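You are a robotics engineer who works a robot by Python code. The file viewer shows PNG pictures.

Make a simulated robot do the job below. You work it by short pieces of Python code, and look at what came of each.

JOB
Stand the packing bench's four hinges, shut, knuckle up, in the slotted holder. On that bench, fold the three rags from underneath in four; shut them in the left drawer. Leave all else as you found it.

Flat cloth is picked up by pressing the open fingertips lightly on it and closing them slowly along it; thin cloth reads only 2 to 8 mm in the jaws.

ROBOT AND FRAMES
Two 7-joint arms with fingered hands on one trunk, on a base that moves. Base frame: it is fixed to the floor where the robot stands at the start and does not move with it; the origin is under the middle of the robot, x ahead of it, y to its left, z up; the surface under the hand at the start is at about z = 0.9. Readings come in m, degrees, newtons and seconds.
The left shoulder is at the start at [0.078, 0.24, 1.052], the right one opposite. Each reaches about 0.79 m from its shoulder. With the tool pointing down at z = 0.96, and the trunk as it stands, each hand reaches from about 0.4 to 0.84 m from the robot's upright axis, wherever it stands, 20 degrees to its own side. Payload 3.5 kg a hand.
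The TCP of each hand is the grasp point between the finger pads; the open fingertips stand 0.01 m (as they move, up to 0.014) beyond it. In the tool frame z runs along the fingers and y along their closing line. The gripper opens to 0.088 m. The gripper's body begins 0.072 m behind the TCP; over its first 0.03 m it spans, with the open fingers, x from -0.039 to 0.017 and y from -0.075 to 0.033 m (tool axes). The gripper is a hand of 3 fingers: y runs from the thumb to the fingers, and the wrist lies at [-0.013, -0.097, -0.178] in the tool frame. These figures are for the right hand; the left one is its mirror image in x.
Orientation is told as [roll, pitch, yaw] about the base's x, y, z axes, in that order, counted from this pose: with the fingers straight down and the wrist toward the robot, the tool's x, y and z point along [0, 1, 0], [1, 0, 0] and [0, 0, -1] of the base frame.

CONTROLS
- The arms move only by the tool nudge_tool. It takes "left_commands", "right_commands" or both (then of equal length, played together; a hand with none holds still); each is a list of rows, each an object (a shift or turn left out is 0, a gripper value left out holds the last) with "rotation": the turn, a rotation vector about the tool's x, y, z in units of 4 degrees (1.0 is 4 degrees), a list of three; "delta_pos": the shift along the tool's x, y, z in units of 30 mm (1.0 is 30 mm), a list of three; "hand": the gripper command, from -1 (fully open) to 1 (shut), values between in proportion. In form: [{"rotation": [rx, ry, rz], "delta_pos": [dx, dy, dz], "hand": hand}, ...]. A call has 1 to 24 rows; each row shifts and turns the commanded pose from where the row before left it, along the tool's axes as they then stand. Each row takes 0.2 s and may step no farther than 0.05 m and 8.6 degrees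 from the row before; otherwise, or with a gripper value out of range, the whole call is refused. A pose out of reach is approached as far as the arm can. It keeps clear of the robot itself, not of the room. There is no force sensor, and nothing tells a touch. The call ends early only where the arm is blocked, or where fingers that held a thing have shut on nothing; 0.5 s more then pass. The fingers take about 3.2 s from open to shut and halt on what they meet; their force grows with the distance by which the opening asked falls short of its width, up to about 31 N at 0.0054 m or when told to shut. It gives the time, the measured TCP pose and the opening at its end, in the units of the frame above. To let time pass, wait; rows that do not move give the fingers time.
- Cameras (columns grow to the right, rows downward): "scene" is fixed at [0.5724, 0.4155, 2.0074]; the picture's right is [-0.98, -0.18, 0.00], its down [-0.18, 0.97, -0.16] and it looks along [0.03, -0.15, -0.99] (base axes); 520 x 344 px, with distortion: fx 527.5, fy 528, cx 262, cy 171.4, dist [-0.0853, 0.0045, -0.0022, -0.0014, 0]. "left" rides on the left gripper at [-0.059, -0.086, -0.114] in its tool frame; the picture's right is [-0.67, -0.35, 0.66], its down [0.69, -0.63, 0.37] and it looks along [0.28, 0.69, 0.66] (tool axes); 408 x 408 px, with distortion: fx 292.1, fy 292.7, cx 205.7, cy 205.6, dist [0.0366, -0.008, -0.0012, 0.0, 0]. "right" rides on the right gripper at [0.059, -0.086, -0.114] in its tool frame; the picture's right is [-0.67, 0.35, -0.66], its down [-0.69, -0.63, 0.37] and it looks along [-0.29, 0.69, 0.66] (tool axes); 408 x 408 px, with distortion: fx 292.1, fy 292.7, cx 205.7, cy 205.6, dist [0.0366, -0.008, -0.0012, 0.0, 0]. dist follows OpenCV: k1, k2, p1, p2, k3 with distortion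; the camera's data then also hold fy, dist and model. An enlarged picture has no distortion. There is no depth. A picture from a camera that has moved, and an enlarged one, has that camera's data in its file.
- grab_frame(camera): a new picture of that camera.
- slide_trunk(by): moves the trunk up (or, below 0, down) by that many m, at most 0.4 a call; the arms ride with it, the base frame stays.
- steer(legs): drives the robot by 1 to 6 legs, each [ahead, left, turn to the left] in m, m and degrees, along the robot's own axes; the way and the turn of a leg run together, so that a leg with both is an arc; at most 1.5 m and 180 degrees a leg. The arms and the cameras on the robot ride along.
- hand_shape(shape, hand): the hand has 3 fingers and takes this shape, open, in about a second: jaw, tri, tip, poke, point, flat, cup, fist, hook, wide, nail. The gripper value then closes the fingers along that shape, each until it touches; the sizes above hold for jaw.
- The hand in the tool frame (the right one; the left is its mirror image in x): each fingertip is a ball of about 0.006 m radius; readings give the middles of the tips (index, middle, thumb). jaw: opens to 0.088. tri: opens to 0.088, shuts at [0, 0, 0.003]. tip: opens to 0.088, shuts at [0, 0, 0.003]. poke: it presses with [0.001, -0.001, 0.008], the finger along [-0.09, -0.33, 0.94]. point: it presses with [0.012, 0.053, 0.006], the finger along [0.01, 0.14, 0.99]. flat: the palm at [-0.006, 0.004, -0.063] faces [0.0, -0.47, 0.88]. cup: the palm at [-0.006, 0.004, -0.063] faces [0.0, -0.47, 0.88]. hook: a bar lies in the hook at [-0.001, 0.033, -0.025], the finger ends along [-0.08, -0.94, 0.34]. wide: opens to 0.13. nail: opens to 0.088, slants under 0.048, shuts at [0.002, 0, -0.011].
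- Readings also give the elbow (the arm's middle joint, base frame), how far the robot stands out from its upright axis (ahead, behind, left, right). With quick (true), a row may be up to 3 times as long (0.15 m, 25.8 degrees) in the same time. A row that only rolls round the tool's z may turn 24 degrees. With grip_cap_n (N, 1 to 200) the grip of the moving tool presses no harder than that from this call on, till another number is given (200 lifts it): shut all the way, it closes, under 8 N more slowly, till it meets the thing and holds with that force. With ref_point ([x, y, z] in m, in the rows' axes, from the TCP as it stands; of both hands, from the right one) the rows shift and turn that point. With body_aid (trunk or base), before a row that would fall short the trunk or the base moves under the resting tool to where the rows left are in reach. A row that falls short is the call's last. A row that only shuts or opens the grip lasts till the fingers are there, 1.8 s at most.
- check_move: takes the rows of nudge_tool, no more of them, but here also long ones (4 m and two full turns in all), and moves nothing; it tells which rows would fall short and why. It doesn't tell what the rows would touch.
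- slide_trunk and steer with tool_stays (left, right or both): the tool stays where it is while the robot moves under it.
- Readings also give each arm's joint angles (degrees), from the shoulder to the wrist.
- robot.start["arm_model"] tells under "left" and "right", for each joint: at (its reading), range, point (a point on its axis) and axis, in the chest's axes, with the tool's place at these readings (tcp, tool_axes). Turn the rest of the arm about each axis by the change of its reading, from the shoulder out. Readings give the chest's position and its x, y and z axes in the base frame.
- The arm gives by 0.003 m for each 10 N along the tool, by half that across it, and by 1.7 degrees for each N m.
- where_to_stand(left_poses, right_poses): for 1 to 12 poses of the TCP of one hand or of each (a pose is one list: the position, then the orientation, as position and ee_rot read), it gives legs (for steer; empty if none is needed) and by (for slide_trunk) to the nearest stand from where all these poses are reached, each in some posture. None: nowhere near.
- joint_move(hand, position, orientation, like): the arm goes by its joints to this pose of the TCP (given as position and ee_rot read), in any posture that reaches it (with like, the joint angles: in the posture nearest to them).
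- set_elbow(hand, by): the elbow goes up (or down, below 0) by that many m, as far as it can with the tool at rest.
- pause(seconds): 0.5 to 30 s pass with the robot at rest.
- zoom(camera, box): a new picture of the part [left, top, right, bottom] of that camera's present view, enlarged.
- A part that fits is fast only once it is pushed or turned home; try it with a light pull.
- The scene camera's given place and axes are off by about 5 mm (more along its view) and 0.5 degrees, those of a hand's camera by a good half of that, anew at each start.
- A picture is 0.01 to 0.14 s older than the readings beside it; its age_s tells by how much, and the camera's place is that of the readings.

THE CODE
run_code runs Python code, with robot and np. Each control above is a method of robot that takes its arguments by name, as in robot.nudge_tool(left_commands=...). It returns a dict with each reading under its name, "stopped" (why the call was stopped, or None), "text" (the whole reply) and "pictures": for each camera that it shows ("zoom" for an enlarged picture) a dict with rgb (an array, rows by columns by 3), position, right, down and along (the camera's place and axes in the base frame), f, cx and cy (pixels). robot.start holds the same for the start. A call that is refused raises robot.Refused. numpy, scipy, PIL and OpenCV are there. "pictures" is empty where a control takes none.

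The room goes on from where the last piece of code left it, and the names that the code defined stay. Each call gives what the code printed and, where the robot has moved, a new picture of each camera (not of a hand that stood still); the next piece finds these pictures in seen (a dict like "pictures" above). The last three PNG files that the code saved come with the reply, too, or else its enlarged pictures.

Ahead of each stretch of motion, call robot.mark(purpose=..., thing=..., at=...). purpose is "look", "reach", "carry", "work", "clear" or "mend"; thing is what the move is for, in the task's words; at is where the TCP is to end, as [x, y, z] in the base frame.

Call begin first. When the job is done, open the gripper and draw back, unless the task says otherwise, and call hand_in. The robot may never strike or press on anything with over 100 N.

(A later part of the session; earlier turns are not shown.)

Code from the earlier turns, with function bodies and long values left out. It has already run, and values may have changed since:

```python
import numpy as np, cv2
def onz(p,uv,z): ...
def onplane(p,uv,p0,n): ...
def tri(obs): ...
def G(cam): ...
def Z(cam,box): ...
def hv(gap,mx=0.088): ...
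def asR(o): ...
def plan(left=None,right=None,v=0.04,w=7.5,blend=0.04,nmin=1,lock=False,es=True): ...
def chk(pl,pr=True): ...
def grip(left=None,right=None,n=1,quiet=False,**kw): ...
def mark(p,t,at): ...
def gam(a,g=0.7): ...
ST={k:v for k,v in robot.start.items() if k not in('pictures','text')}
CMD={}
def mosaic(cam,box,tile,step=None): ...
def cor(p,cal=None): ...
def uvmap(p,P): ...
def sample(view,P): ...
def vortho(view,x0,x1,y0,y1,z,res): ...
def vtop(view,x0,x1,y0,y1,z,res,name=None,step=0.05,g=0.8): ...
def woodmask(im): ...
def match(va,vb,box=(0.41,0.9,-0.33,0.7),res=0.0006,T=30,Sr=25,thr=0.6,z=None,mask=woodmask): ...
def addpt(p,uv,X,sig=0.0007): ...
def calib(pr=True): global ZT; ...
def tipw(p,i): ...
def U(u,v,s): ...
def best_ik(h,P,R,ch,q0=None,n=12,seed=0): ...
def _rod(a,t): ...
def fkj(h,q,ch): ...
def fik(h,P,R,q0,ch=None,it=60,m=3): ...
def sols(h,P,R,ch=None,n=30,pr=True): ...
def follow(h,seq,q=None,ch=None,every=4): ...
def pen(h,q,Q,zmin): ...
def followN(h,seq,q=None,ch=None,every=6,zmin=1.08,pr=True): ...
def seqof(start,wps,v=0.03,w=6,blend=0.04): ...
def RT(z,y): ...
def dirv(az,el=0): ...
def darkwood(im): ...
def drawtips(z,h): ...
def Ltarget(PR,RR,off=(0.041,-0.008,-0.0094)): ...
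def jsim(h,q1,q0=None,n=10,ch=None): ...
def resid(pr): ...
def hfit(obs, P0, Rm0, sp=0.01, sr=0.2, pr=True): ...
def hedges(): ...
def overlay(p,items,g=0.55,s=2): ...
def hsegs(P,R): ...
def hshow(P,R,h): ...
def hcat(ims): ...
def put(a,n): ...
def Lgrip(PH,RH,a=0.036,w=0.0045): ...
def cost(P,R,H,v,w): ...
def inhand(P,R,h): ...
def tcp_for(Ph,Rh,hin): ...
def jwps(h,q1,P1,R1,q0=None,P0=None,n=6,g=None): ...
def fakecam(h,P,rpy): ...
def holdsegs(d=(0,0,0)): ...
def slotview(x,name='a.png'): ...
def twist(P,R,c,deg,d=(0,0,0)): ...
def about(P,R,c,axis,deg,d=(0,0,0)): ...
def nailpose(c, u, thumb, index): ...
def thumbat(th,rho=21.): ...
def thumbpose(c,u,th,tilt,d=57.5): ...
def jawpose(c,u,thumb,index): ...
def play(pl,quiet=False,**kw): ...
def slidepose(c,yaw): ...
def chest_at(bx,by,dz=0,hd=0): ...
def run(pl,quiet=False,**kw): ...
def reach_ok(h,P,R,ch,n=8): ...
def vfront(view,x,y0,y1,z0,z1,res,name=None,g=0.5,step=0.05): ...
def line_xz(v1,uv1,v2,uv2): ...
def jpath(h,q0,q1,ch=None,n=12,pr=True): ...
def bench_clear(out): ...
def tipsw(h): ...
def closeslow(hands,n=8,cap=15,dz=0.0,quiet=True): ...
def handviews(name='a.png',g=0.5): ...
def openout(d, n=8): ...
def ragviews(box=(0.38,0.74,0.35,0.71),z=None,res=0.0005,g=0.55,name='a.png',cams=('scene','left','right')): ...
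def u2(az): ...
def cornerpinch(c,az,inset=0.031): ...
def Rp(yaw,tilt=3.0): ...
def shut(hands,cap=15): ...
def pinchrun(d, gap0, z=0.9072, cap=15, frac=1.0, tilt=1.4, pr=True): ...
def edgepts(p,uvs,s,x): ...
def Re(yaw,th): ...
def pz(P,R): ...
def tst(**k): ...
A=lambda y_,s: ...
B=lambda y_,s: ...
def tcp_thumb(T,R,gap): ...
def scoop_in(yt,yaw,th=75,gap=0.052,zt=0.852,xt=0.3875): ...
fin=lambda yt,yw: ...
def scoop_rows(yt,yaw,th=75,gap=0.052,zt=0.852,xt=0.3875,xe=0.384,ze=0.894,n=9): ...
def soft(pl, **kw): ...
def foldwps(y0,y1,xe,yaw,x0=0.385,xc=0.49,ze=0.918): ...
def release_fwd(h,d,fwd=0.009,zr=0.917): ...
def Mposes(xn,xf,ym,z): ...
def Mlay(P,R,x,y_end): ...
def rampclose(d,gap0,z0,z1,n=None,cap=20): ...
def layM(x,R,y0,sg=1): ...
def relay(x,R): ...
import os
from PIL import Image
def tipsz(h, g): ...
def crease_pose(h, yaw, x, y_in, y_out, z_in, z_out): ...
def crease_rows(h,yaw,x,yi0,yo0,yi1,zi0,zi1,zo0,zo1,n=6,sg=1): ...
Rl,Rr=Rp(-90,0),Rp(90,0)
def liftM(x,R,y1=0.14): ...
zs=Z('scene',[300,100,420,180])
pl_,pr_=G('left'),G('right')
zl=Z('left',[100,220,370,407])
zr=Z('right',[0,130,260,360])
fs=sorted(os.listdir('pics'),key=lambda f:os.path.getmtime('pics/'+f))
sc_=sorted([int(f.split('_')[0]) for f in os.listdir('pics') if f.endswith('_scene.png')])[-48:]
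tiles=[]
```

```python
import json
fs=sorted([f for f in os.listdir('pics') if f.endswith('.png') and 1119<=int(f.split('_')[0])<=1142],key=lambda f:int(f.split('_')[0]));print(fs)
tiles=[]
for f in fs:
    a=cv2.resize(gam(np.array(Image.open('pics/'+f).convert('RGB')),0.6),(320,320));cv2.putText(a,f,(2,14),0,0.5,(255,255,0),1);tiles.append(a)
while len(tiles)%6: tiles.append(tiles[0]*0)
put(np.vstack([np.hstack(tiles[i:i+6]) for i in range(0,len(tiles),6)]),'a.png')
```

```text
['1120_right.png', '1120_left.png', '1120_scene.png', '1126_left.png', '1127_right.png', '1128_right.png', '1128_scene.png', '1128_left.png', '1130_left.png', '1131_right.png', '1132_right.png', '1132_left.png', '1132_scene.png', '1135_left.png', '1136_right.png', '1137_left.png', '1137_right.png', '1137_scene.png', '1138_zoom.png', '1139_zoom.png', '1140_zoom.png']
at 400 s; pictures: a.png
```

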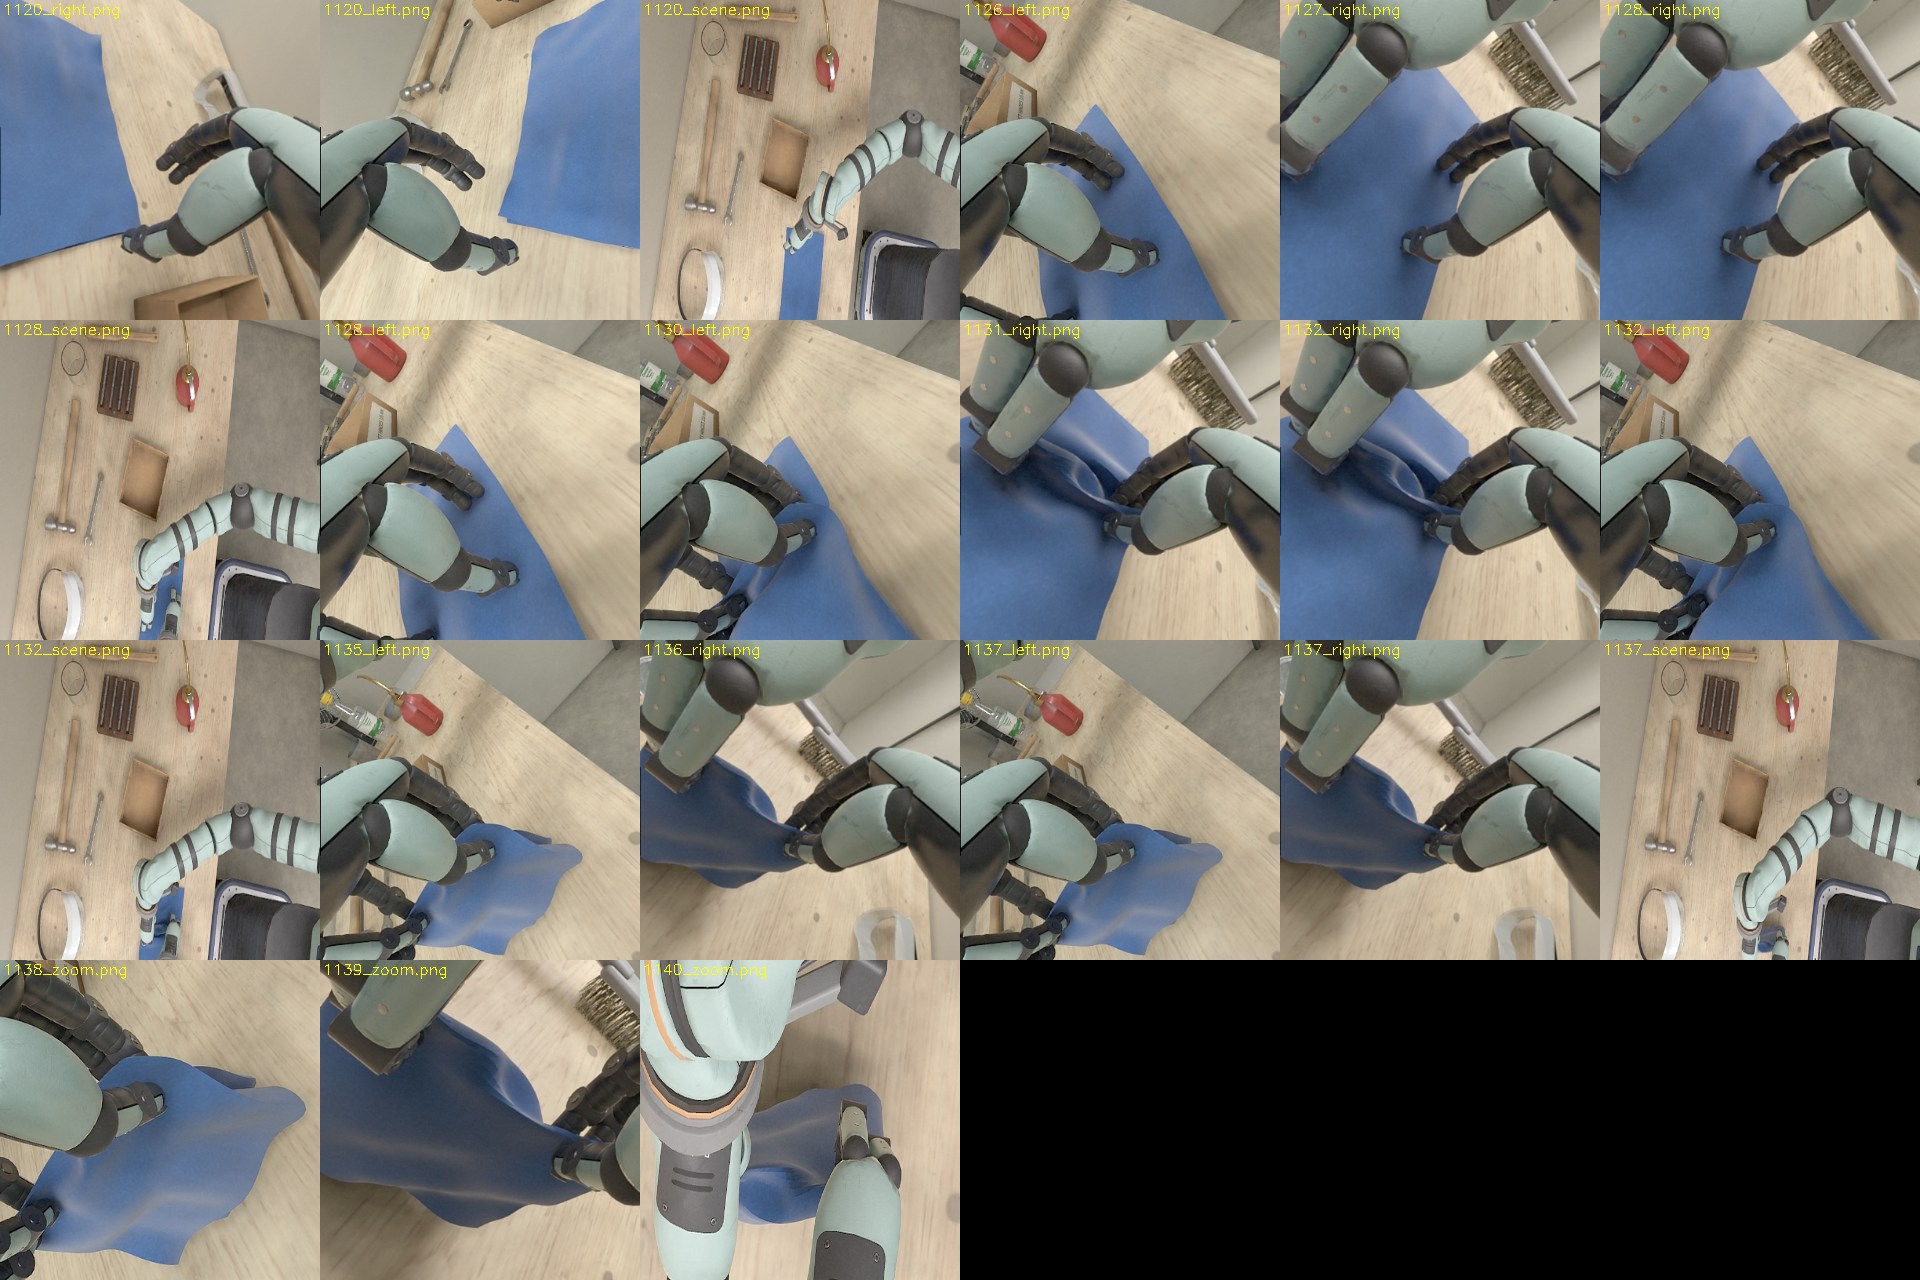

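```python
def lay2(x,R):
    return [([x,0.142,1.025],R),([x,0.168,1.006],R),([x,0.218,0.982],R),([x,0.266,0.938],R),([x,0.290,0.919],R)]
pl=plan(left=lay2(0.403,Rl),right=lay2(0.481,Rr),v=0.018,lock=True,blend=0.012)
print(chk(pl,pr=False)['text'][:60])
mark('mend','blue rag',[0.403,0.29,0.919])
r=soft(pl)
o=ragviews((0.33,0.55,0.12,0.34),name='a.png',res=0.0004)
handviews('b.png');
```

```text
every row is in reach
left fingertips at the last pose, as n
left gap 0.0055 tips [[-6.9, 7.3, 3.2], [9.3, 8.8, 2.7], [-0.4, -6.8, 1.1]] [0.4028 0.2904 0.9198] off [-0.2  0.4  0.8] q [67.0, 28.5, -68.5, 87.9, 99.6, -61.3, -8.2]
right gap 0.0023 tips [[1.3, 3.0, 2.4], [-10.0, 11.4, 4.8], [-7.4, 0.3, -1.0]] [0.4803 0.2899 0.9202] off [-0.7 -0.1  1.2] q [52.1, 24.9, -34.4, 73.9, 103.9, -93.9, -24.4]
at 404 s; pictures: scene, right, left, a.png, b.png
```

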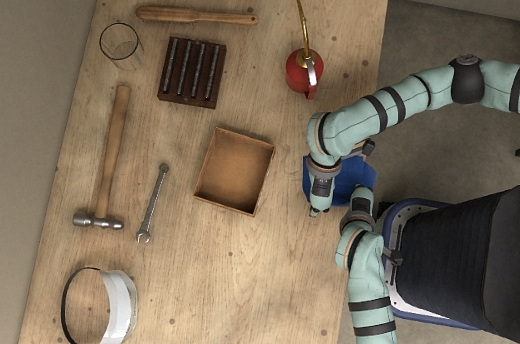

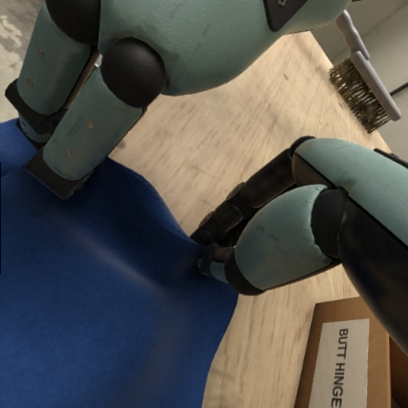

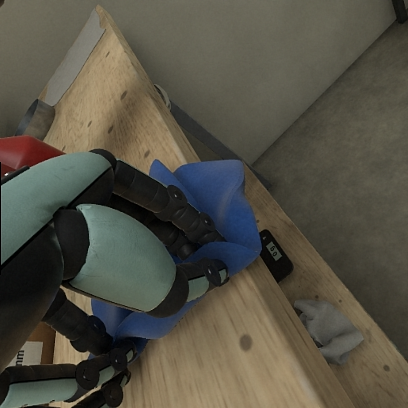

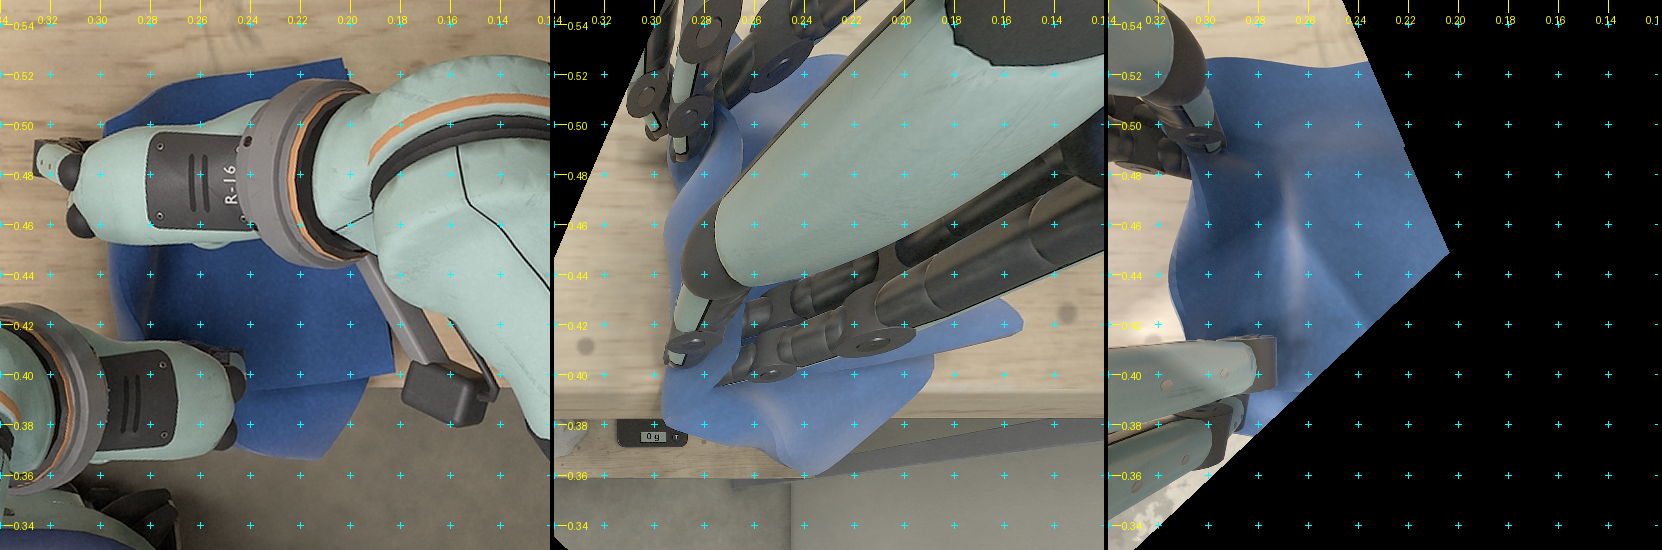

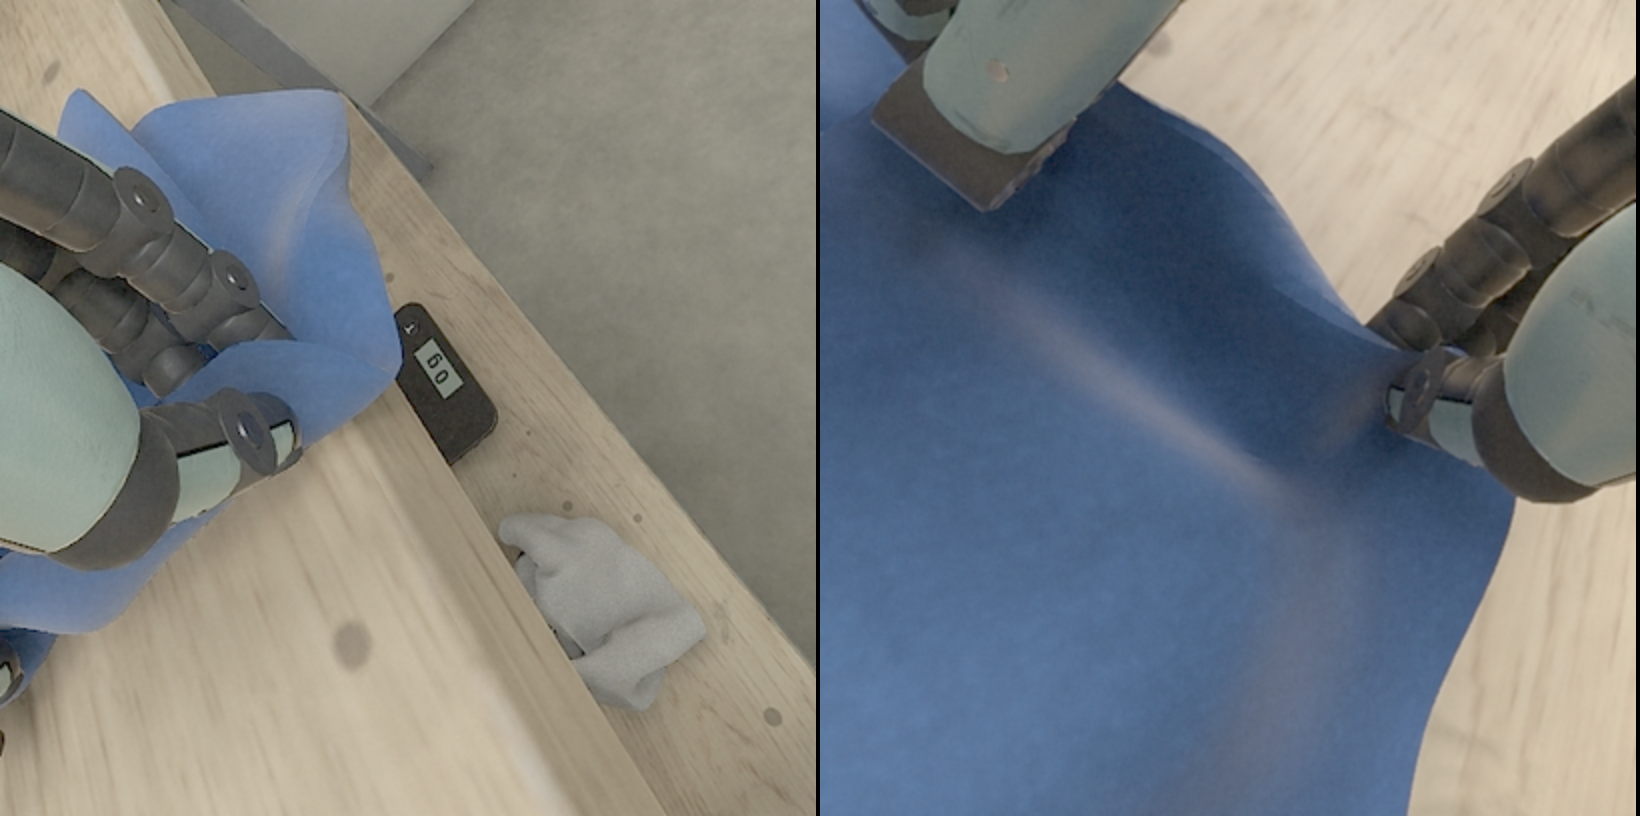

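```python
print({k:v for k,v in ST.items() if 'stand' in k or 'out' in k})
pl=plan(left=[([0.403,0.49,0.919],Rl)],right=[([0.481,0.49,0.919],Rr)],v=0.03,lock=True)
print(chk(pl,pr=False)['text'][:60])
# left to L scoop
yt=0.422
for yaw in (-20,-35):
    wps=[([0.403,0.495,0.96],Rl),([0.35,0.49,0.975],Re(-65,25)),([0.32,0.46,0.92],Re(yaw,65))]+[w[:2] for w in scoop_in(yt,yaw)]
    q0=followN('left',pl['left'],pr=False)[0]
    res=followN('left',seqof(pl['left'][-1][:2],wps),q=q0,zmin=0.8,every=6);print(yaw,res[1:4])
```

```text
{'stands out': [0.58, 0.25, 0.36, 0.39], "right joints allow a turn about the tool's z of": [80.0, -60.0], "left joints allow a turn about the tool's z of": [70.0, -120.0], 'right hand out of reach, approached as far as the arm can': "row 9 (row 9: the arm would meet the robot's body; short by 0.011 m and 1.0 degrees)", 'left hand out of reach, approached as far as the arm can': 'row 3 (row 3: joint 5 at its end (1 is at the shoulder); short by 0.033 m and 6.0 degrees)'}
every row is in reach
left fingertips at the last pose, as n
    5 [ 20.  50. -20. 119. 102. -68. -15.] err 0.0 elb [0.11 0.81 1.04] wr [0.33 0.63 1.11]
    11 [-12.   7.   1. 130.  81. -67. -35.] err 0.0 elb [-0.06  0.63  0.93] wr [0.21 0.62 1.02]
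    17 [ -29.   -3.  -13.  119.  121.  -27. -113.] err 0.0 elb [-0.14  0.56  0.96] wr [0.14 0.55 0.92]
    21 [ -13.  -16.   -4.   90.  149.  -49. -137.] err 0.0 elb [-0.06  0.51  0.94] wr [0.21 0.5  0.84]
-20 (np.float64(6.007288997243243e-05), np.float64(7.353528864865325), np.float64(23.049308182900603))
    5 [ 20.  50. -20. 119. 102. -68. -15.] err 0.0 elb [0.11 0.81 1.04] wr [0.33 0.63 1.11]
    11 [-12.  14.  -2. 126.  90. -58. -43.] err 0.0 elb [-0.06  0.66  0.94] wr [0.22 0.63 1.01]
    17 [ -19.   -3.   -8.  101.  141.  -51. -116.] err 0.0 elb [-0.09  0.57  0.94] wr [0.19 0.55 0.86]
    19 [  -8.   -6.   -4.   88.  145.  -55. -119.] err 0.0 elb [-0.03  0.56  0.93] wr [0.24 0.54 0.84]
-35 (np.float64(5.753044117016026e-05), np.float64(17.069970059549135), np.float64(14.242804246851733))
at 404 s; pictures: scene
```

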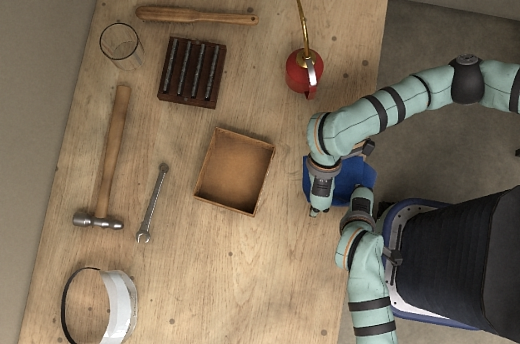

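```python
zl=Z('left',[140,145,270,275]);zs=Z('scene',[345,145,395,195])
print(zs['rgb'].shape)
put(hcat([cv2.resize(gam(zl['rgb'],0.5),None,fx=2,fy=2,interpolation=cv2.INTER_CUBIC),cv2.resize(gam(zs['rgb'],0.55),None,fx=2,fy=2,interpolation=cv2.INTER_CUBIC)]),'a.png')
```

```text
(347, 520, 3)
at 404 s; pictures: a.png
```

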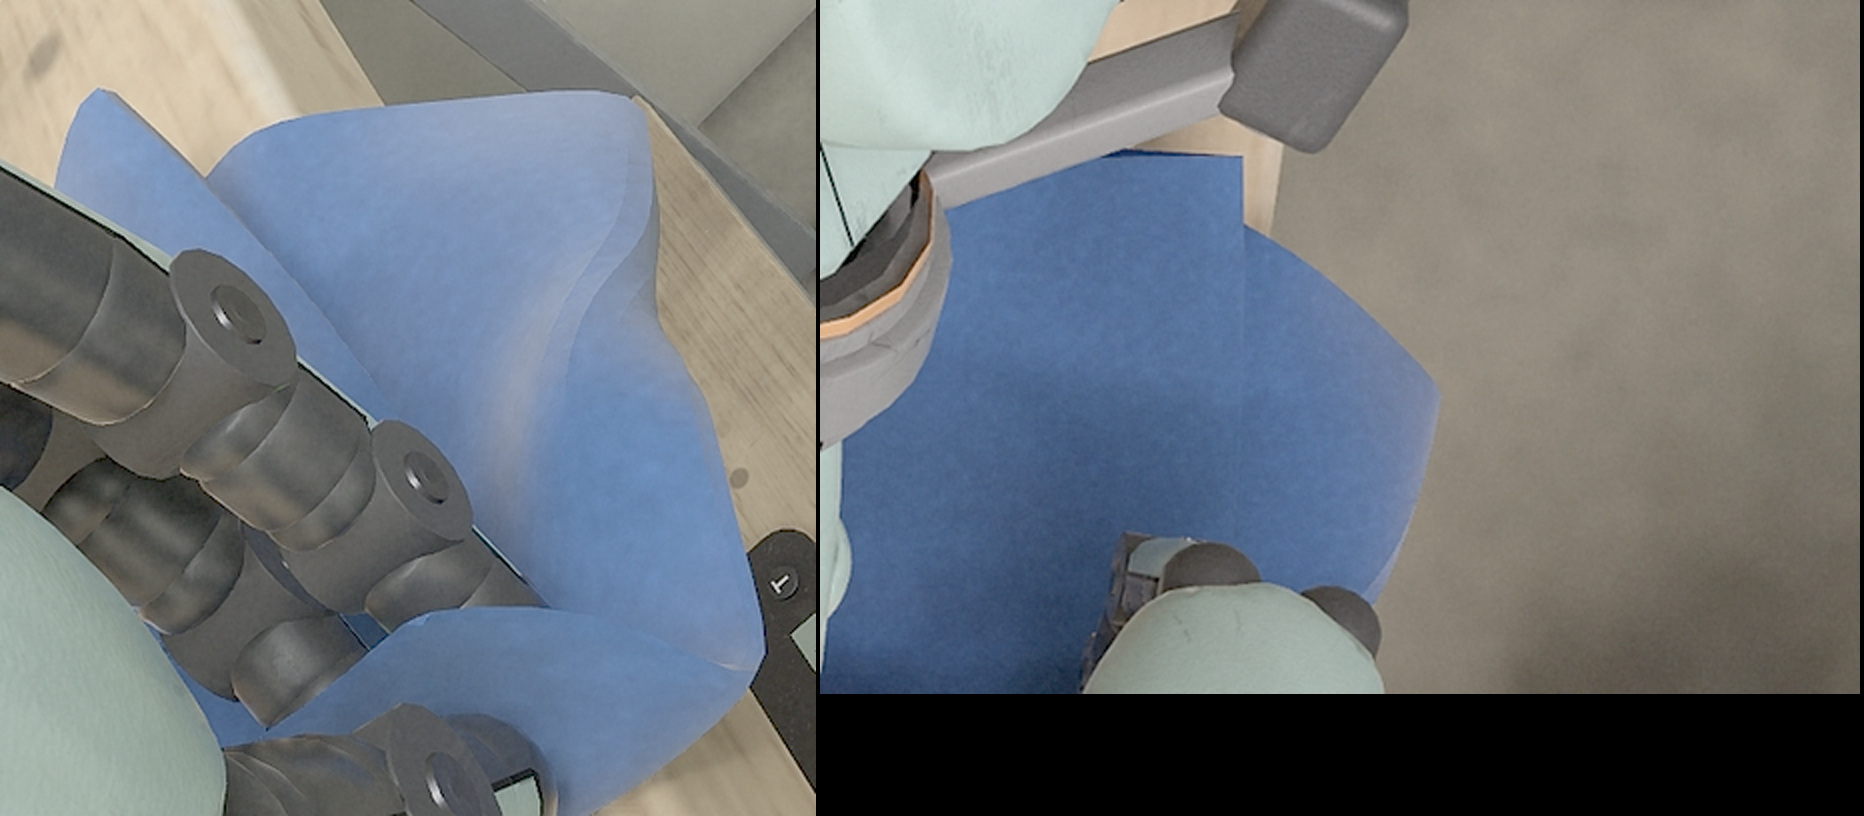

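```python
print('U',tri([(cor(zl),U(103,90,2)),(cor(zs),U(1243-820,156,2))]))
print('L',tri([(cor(zl),U(630,96,2)),(cor(zs),U(1438-820,388,2))]))
for uv in [(207,178),(300,290),(380,390)]:
    print(onplane(cor(zl),U(*uv,2),[0.398,0,0],[1,0,0]), onplane(cor(zl),U(*uv,2),[0.394,0,0],[1,0,0]))
print(onz(cor(zs),U(1243-820,500,2),0.91),onz(cor(zs),U(1243-820,300,2),0.915))
```

```text
U (array([0.40505701, 0.1865807 , 0.9225222 ]), [0.0012095661622456668, 0.001209566162245709])
L (array([0.36286645, 0.20826096, 0.87977838]), [0.0008494204506279519, 0.0008494204506280656])
[0.398      0.21715831 0.92293225] [0.394      0.2282769  0.93046132]
[0.398      0.23186803 0.91475582] [0.394      0.24196157 0.92285466]
[0.398      0.24478767 0.90844238] [0.394      0.2539809  0.91698118]
[0.39438331 0.2356153  0.91      ] [0.39959192 0.20627049 0.915     ]
at 404 s; pictures: none, as the robot has not moved
```

```python
def chkw(L,Rr_,pr=True):
    # L,Rr_: equal-length lists of (P,R)
    pl={'left':[(np.array(p,float),asR(r),0.5) for p,r in L],'right':[(np.array(p,float),asR(r),0.5) for p,r in Rr_]}
    t=chk(pl,False)['text'].split('\nleft fingertips')[0].split('\nright fingertips')[0]
    if pr: print(t)
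    return t
for dy,yr,yl in [(0.17,35,-35),(0.17,45,-25),(0.20,45,-25),(0.14,25,-40)]:
    Lh=([0.403,0.29+dy,0.919],Rl);Rh=([0.481,0.29+dy,0.919],Rr)
    RU=Re(yr,55);TU=np.array([0.416,0.199+dy,0.910]);PU=tcp_thumb(TU,RU,0.03);u=np.array([np.cos(np.radians(yr)),np.sin(np.radians(yr)),0])
    Rs=[Rh,([0.481,0.29+dy,0.955],Rr),([0.45,0.21+dy,0.97],Re(70,15)),(PU-0.05*u+[0,0,0.02],Re(yr+5,48)),(PU-0.035*u,RU),(PU,RU)]
    Ls=[Lh]*6
    Uup=(PU+[0.01,0.0,0.035],Re(yr+10,35))
    si=[w[:2] for w in scoop_in(0.226+dy,yl)]
    Ls+=[([0.403,0.295+dy,0.955],Rl),([0.35,0.30+dy,0.965],Re(-65,25)),([0.325,0.27+dy,0.91],Re(yl,65))]+si+[(tcp_thumb([0.376,0.226+dy,0.893],Re(yl,75),0.004),Re(yl,75))]
    Rs+=[Uup]*6
    Ls+=[([0.37,0.23+dy,0.96],Re(yl-15,45)),([0.37,0.24+dy,1.03],Re(-65,10)),([0.36,0.24+dy,1.06],Re(-85,0))]
    Rs+=[([0.43,0.20+dy,0.99],Re(yr+20,25)),([0.48,0.22+dy,1.04],Re(75,5)),([0.53,0.24+dy,1.06],Re(85,0))]
    print(dy,yr,yl,end=': ');chkw(Ls,Rs)
```

```text
0.17 35 -35: every row is in reach
0.17 45 -25: every row is in reach
0.2 45 -25: every row is in reach
0.14 25 -40: every row is in reach
at 404 s; pictures: scene
```

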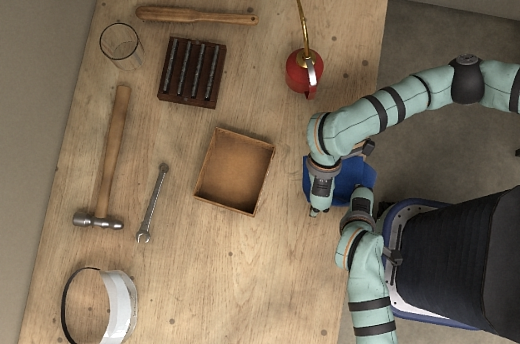

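```python
dy=0.17
mark('mend','blue rag',[0.403,0.29+dy,0.919])
pl=plan(left=[([0.402,0.29+dy,0.920],Rl)],right=[([0.480,0.29+dy,0.920],Rr)],v=0.022,lock=True)
r=soft(pl)
yr=35;RU=Re(yr,55);TU=np.array([0.416,0.199+dy,0.910]);PU=tcp_thumb(TU,RU,0.03);u=np.array([np.cos(np.radians(yr)),np.sin(np.radians(yr)),0])
P0=CMD['right'][0].copy()
s=[(P0,Rr,hv(0.012)),(P0+[0,0.002,0.002],Rr,hv(0.02)),(P0+[0,0.003,0.008],Rr,hv(0.028)),(P0+[0,0.003,0.022],Rr,hv(0.03))]
r=soft({'right':s})
mark('mend','blue rag',PU-0.04*u)
pl=plan(right=[([0.478,0.285+dy,0.965],Rr),([0.45,0.20+dy,0.975],Re(70,15)),(PU-0.055*u+[0,0,0.02],Re(yr+5,48)),(PU-0.04*u,RU)],v=0.03,w=7)
run(pl)
o=ragviews((0.33,0.55,0.29,0.51),name='a.png',res=0.0004)
ims=[G(c)['rgb'] for c in ('left','right')]
put(hcat([cv2.resize(gam(i,0.55),None,fx=2,fy=2) for i in ims]),'b.png')
```

```text
left gap 0.0055 tips [[-6.8, 8.0, 3.4], [9.3, 8.8, 2.7], [-0.4, -6.8, 1.1]] [0.4017 0.4621 0.9207] off [-0.3  2.1  0.7] q [55.6, 53.9, -61.3, 100.8, 112.6, -63.8, -25.5]
right gap 0.0023 tips [[1.3, 3.0, 2.4], [-10.0, 11.4, 4.8], [-7.4, 0.3, -1.0]] [0.4797 0.4613 0.9197] off [-0.3  1.3 -0.3] q [65.1, 1.7, -38.5, 50.6, 91.4, -83.0, -24.6]
right gap 0.0269 tips [[5.2, 21.2, 3.8], [-9.0, 20.5, 2.7], [-0.4, -20.8, 3.5]] [0.4799 0.4624 0.9411] off [-0.1 -0.6 -0.9] q [66.4, 2.7, -38.2, 53.2, 92.7, -85.4, -21.2]
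t 412.2 stopped: None base [-0.0318, 0.3526, -0.6] trunk [-0.301, 0.153]
  left [0.4013, 0.4611, 0.9205] [0.0, -0.2, -89.8] gap 0.0055 jaw q [55.7, 53.7, -61.4, 100.5, 112.7, -64.0, -25.5] elb [0.23, 0.777, 1.138] | off mm [-0.7  1.1  0.5] deg 0.3
  right [0.3925, 0.3524, 0.929] [-0.4, -54.8, 35.2] gap 0.0269 jaw q [-1.9, 9.0, -31.1, 111.1, 24.4, -11.8, -13.4] elb [-0.011, 0.077, 0.924] | off mm [0.7 0.4 0.2] deg 0.3
at 412 s; pictures: scene, right, left, a.png, b.png
```

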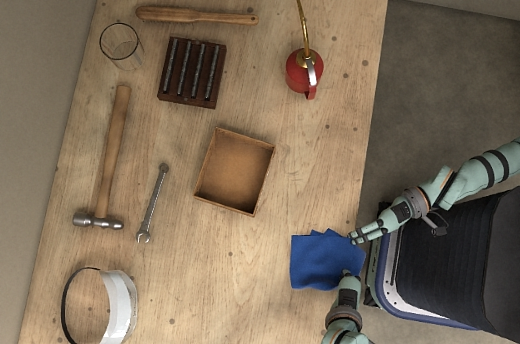

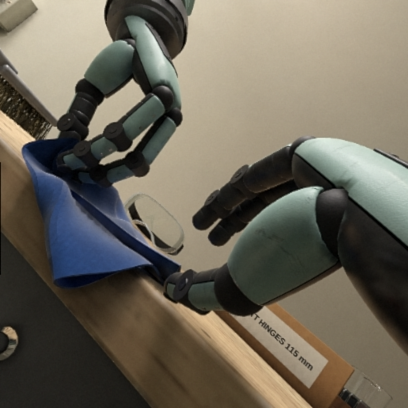

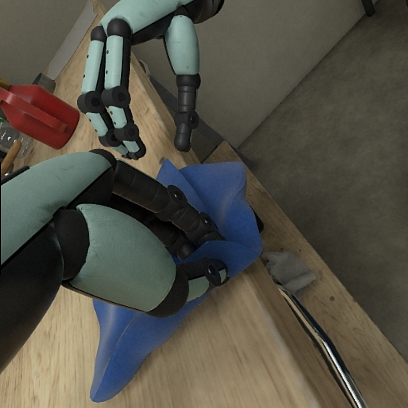

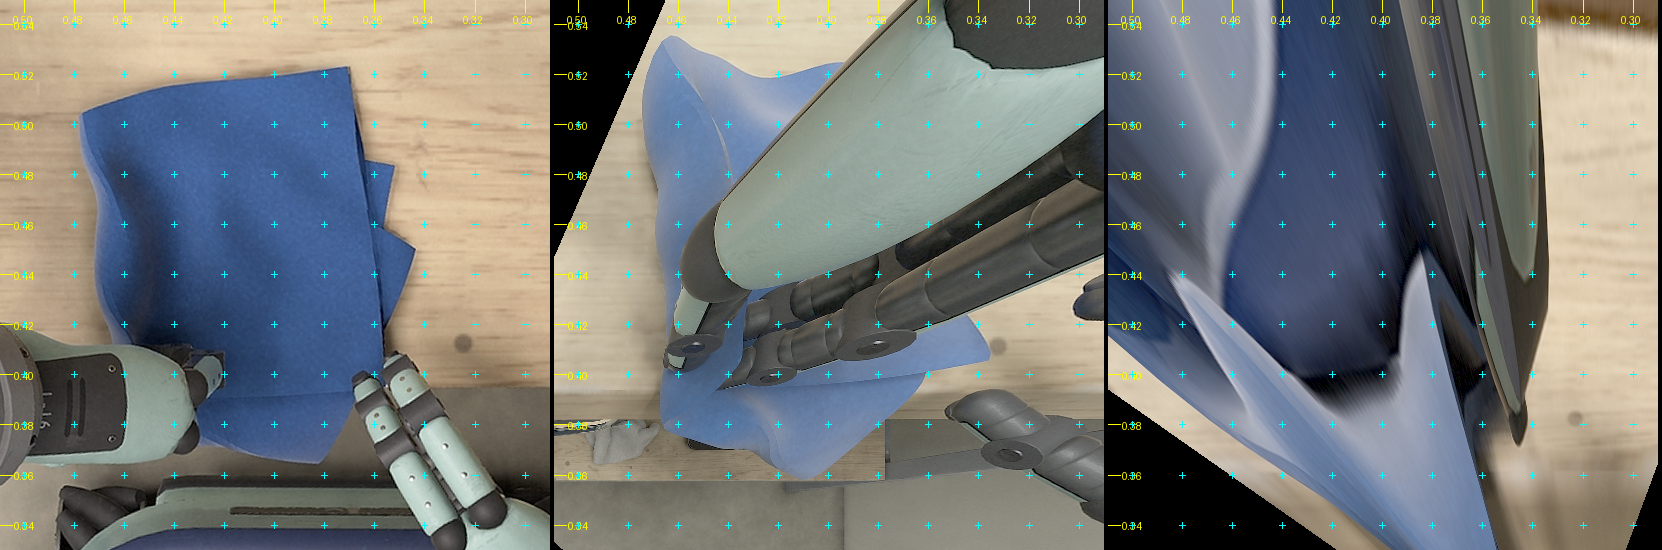

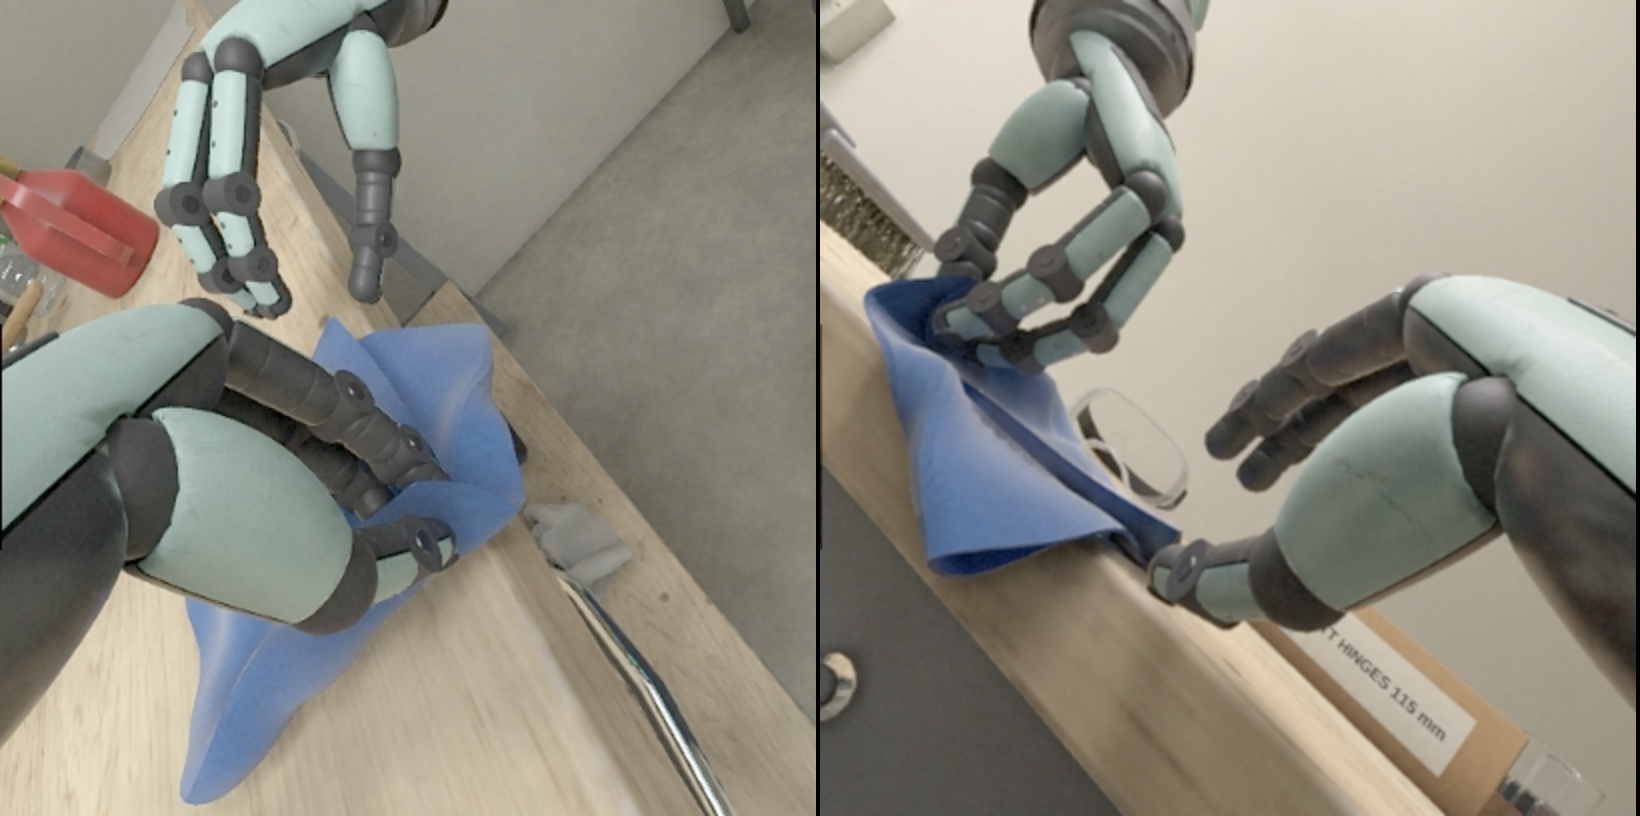

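```python
zl=Z('left',[140,135,260,255]);zr=Z('right',[40,180,200,340]);zr2=Z('right',[120,230,200,310])
put(hcat([cv2.resize(gam(z['rgb'],0.45),None,fx=1.6,fy=1.6,interpolation=cv2.INTER_CUBIC) for z in (zl,zr,zr2)]),'a.png')
```

```text
at 412 s; pictures: a.png
```

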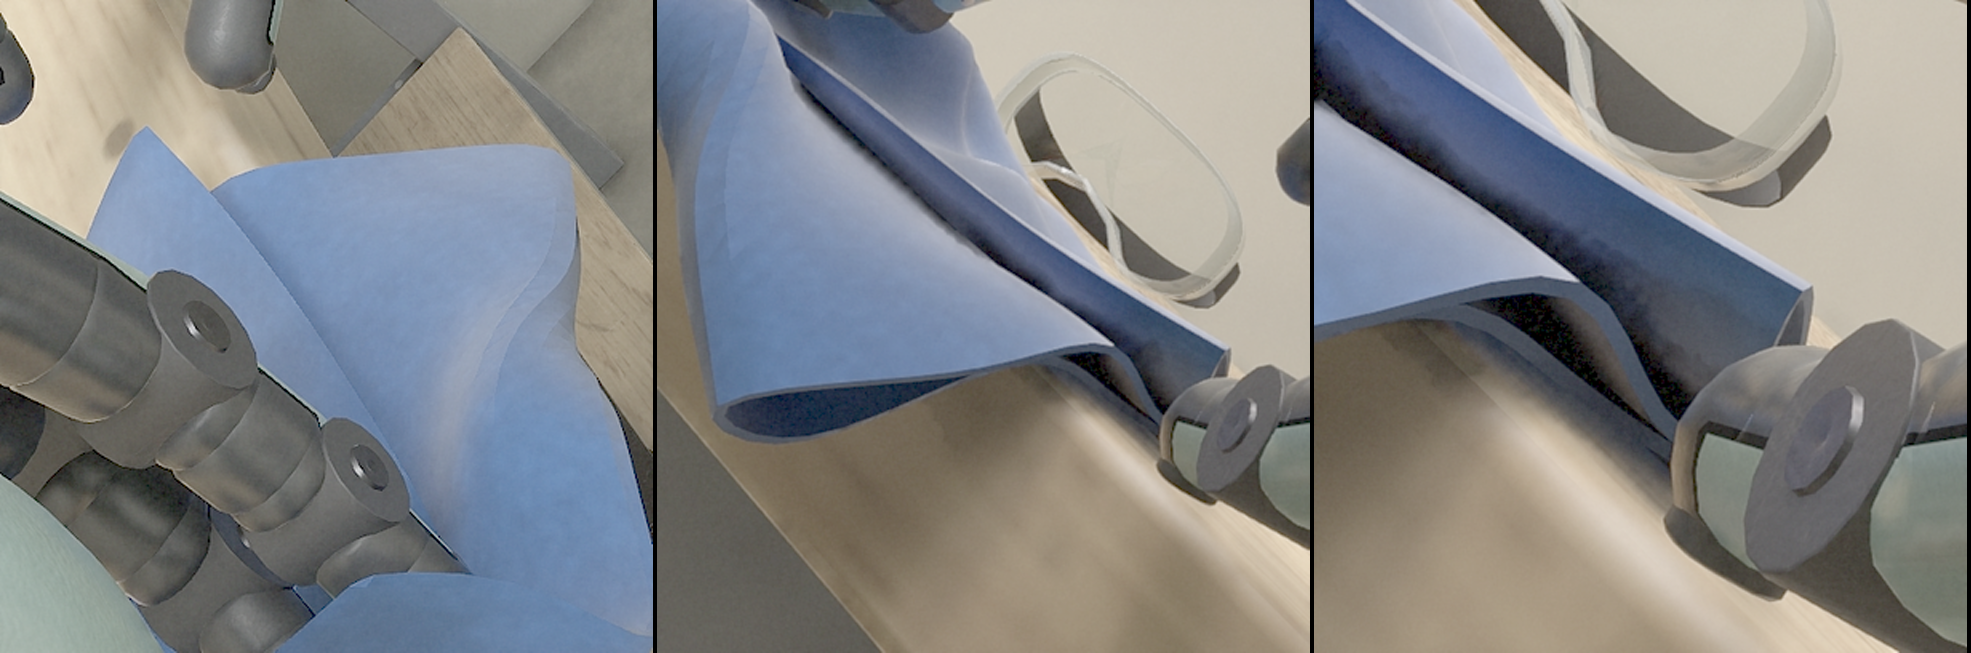

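```python
w=int(408*1.6)+4+1
print('U',tri([(cor(zl),U(147,127,1.6)),(cor(zr2),U(1812-2*657,288,1.6))]))
print('L',tri([(cor(zl),U(560,155,1.6)),(cor(zr),U(716-657,412,1.6))]))
print('hump',tri([(cor(zl),U(245,172,1.6)),(cor(zr2),U(1560-2*657,278,1.6))]))
print(tipsw('right'))
for uv in [(1700,222),(1600,163),(1500,105)]:
    print(onplane(cor(zr2),U(uv[0]-1314,uv[1],1.6),[0.3935,0,0],[1,0,0]))
print('edge hump',onplane(cor(zr2),U(1580-1314,283,1.6),[0,0.367,0],[0,1,0]),onplane(cor(zr2),U(1680-1314,425,1.6),[0,0.362,0],[0,1,0]))
```

```text
U (array([0.39958727, 0.35710944, 0.91694204]), [0.0008292753159239762, 0.0008292753159238749])
L (array([0.3618063 , 0.38335942, 0.87884375]), [0.0007848271033376369, 0.0007848271033376169])
hump (array([0.39376628, 0.36854306, 0.90696967]), [0.0004906646917517326, 0.0004906646917517928])
[[0.40206526 0.36547855 0.94411216]
 [0.40911558 0.35308425 0.94423136]
 [0.38528237 0.34678912 0.90998753]]
[0.3935     0.36368296 0.91604044]
[0.3935     0.3714903  0.91444288]
[0.3935     0.37946073 0.91275472]
edge hump [0.39371253 0.367      0.90803529] [0.41879743 0.362      0.90356799]
at 412 s; pictures: none, as the robot has not moved
```

```python
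RU=Re(35,62)
P=CMD['left'][0].copy()
pl=plan(left=[(P+[-0.019,0.002,0.002],Rp(-96,0))],right=[(tcp_thumb([0.362,0.340,0.897],RU,0.027),RU)],v=0.006,w=2.5)
mark('mend','blue rag',pl['right'][-1][0])
run(pl)
zl=Z('left',[130,125,270,265]);zr=Z('right',[40,160,220,340]);zs=Z('scene',[285,220,380,300])
put(hcat([cv2.resize(gam(z['rgb'],0.45),None,fx=2,fy=2,interpolation=cv2.INTER_CUBIC) for z in (zl,zr)]),'a.png')
put(cv2.resize(gam(zs['rgb'],0.6),None,fx=2,fy=2),'b.png');print(tipsw('right'))
```

```text
t 414.6 stopped: None base [-0.0317, 0.3525, -0.6] trunk [-0.301, 0.153]
  left [0.3827, 0.4622, 0.9221] [-0.1, 0.1, -95.8] gap 0.0053 jaw q [55.4, 54.4, -61.4, 102.8, 115.6, -66.8, -29.2] elb [0.228, 0.781, 1.139] | off mm [-0.3  0.2  0.1] deg 0.2
  right [0.3684, 0.3446, 0.9157] [-0.5, -61.8, 35.1] gap 0.0269 jaw q [-4.3, 14.4, -35.7, 108.1, 20.8, 6.8, -17.5] elb [-0.026, 0.051, 0.929] | off mm [0.4 0.4 0.1] deg 0.5
[[0.376398   0.35653612 0.93256657]
 [0.38340415 0.34411628 0.932528  ]
 [0.36312694 0.34036781 0.89571667]]
at 415 s; pictures: scene, right, left, a.png, b.png
```

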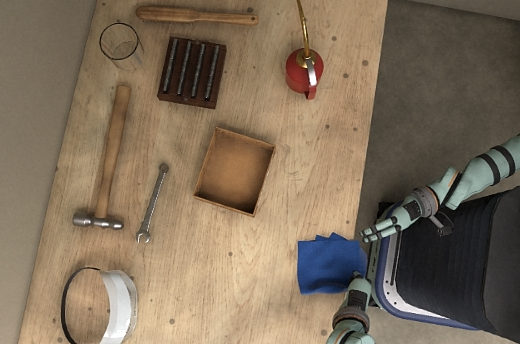

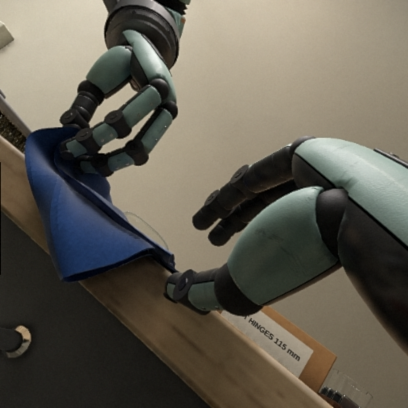

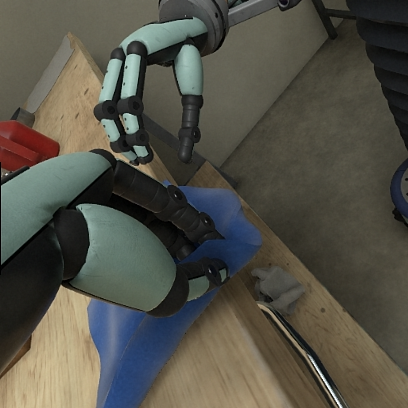

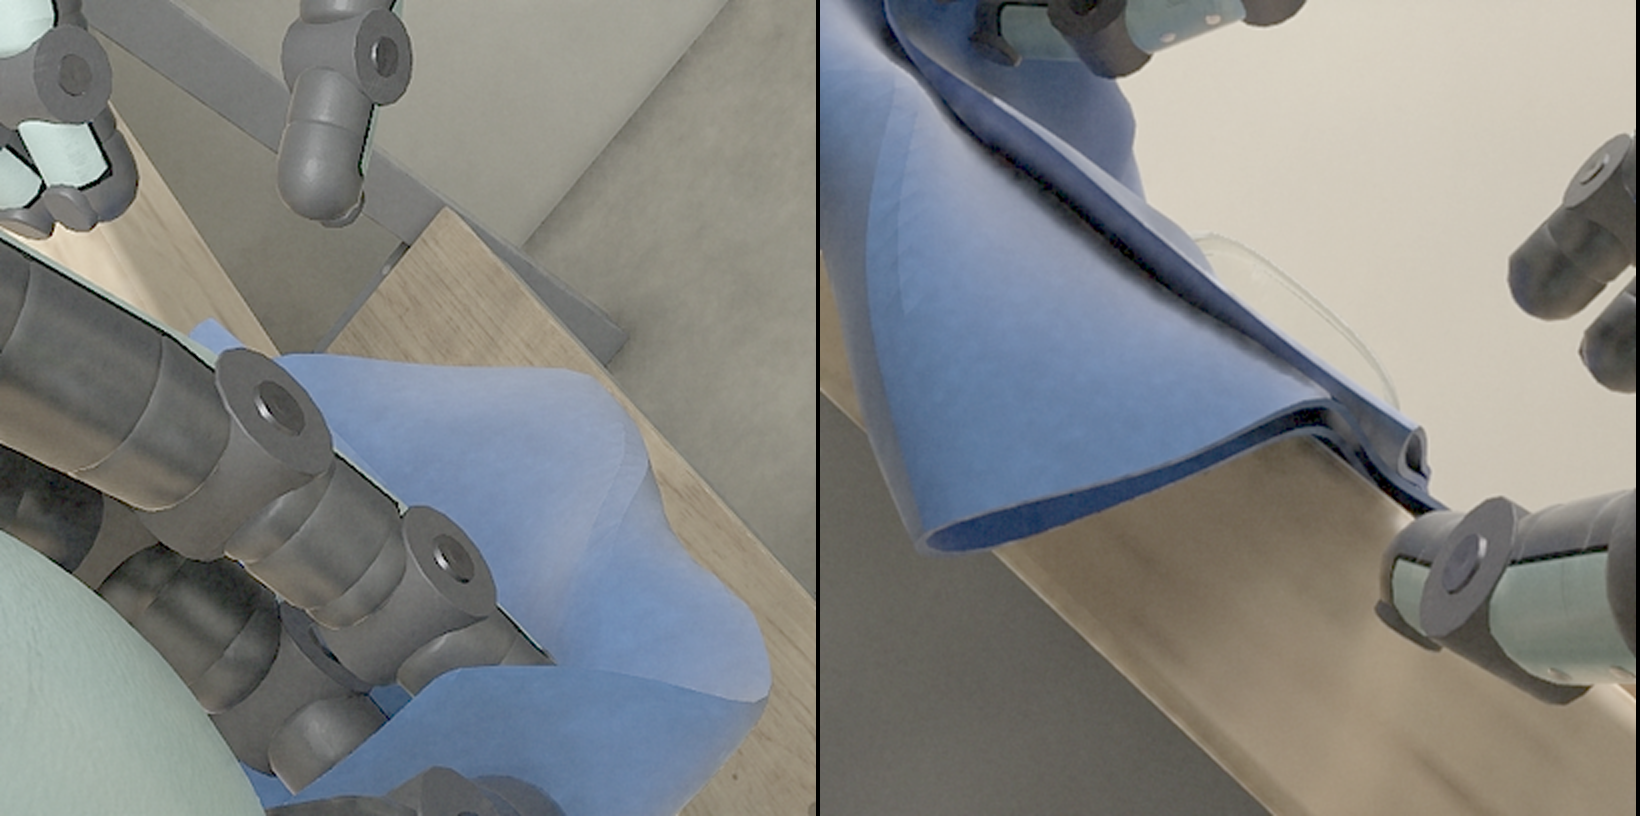

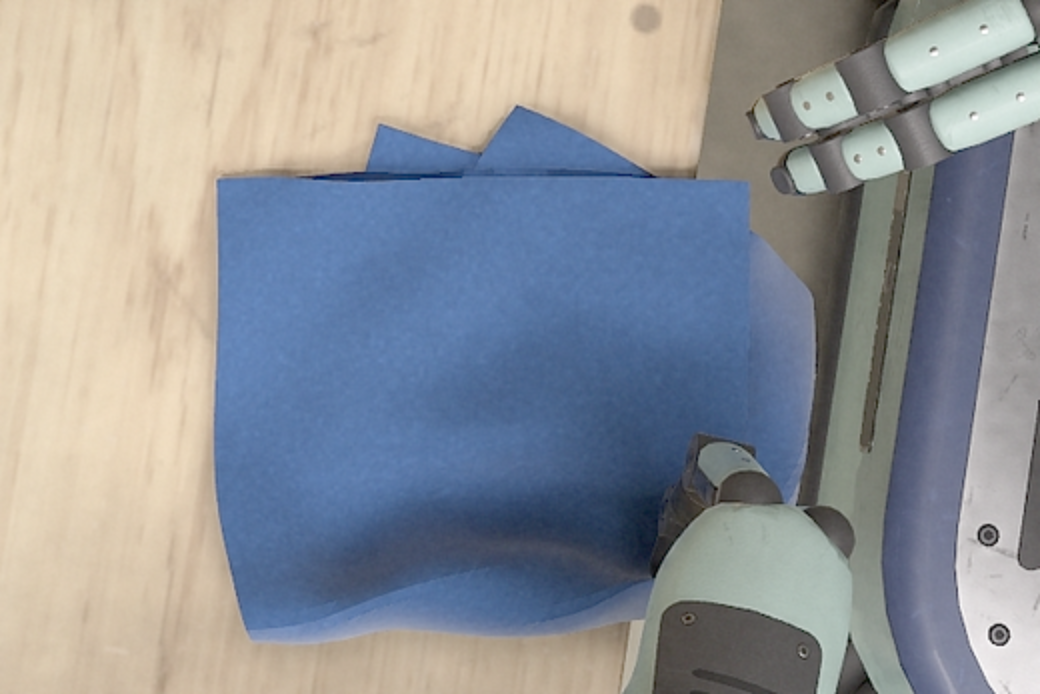

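```python
print('U',tri([(cor(zs),U(749,183,2)),(cor(zr),U(1420-820,428,2))]))
P=CMD['left'][0].copy()
pl=plan(left=[(P+[-0.015,0.0,0.0],Rp(-98,0))],right=[(tcp_thumb([0.365,0.343,0.892],RU,0.027),RU)],v=0.006,w=2.5)
run(pl)
zl=Z('left',[130,125,270,265]);zr=Z('right',[40,160,220,340]);zs=Z('scene',[285,220,380,300])
put(hcat([cv2.resize(gam(z['rgb'],0.45),None,fx=2,fy=2,interpolation=cv2.INTER_CUBIC) for z in (zl,zr)]),'a.png')
put(cv2.resize(gam(zs['rgb'],0.6),None,fx=2,fy=2),'b.png');print(tipsw('right'))
```

```text
U (array([0.38318884, 0.35946139, 0.90821422]), [0.0005642919527350971, 0.0005642919527351045])
t 415.6 stopped: None base [-0.0317, 0.3525, -0.6] trunk [-0.301, 0.153]
  left [0.367, 0.4621, 0.9218] [0.0, -0.1, -97.7] gap 0.0053 jaw q [54.4, 55.5, -61.5, 105.9, 115.2, -66.7, -29.3] elb [0.223, 0.786, 1.138] | off mm [-1.   0.1 -0.2] deg 0.3
  right [0.3713, 0.3471, 0.9108] [-0.5, -61.8, 35.2] gap 0.0269 jaw q [-3.6, 14.1, -36.0, 106.5, 20.4, 7.9, -17.7] elb [-0.022, 0.053, 0.928] | off mm [ 0.3 -0.1  0.2] deg 0.4
[[0.37927716 0.35905006 0.92766657]
 [0.38630497 0.34664247 0.927628  ]
 [0.36603433 0.34285861 0.89081667]]
at 416 s; pictures: scene, right, left, a.png, b.png
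```

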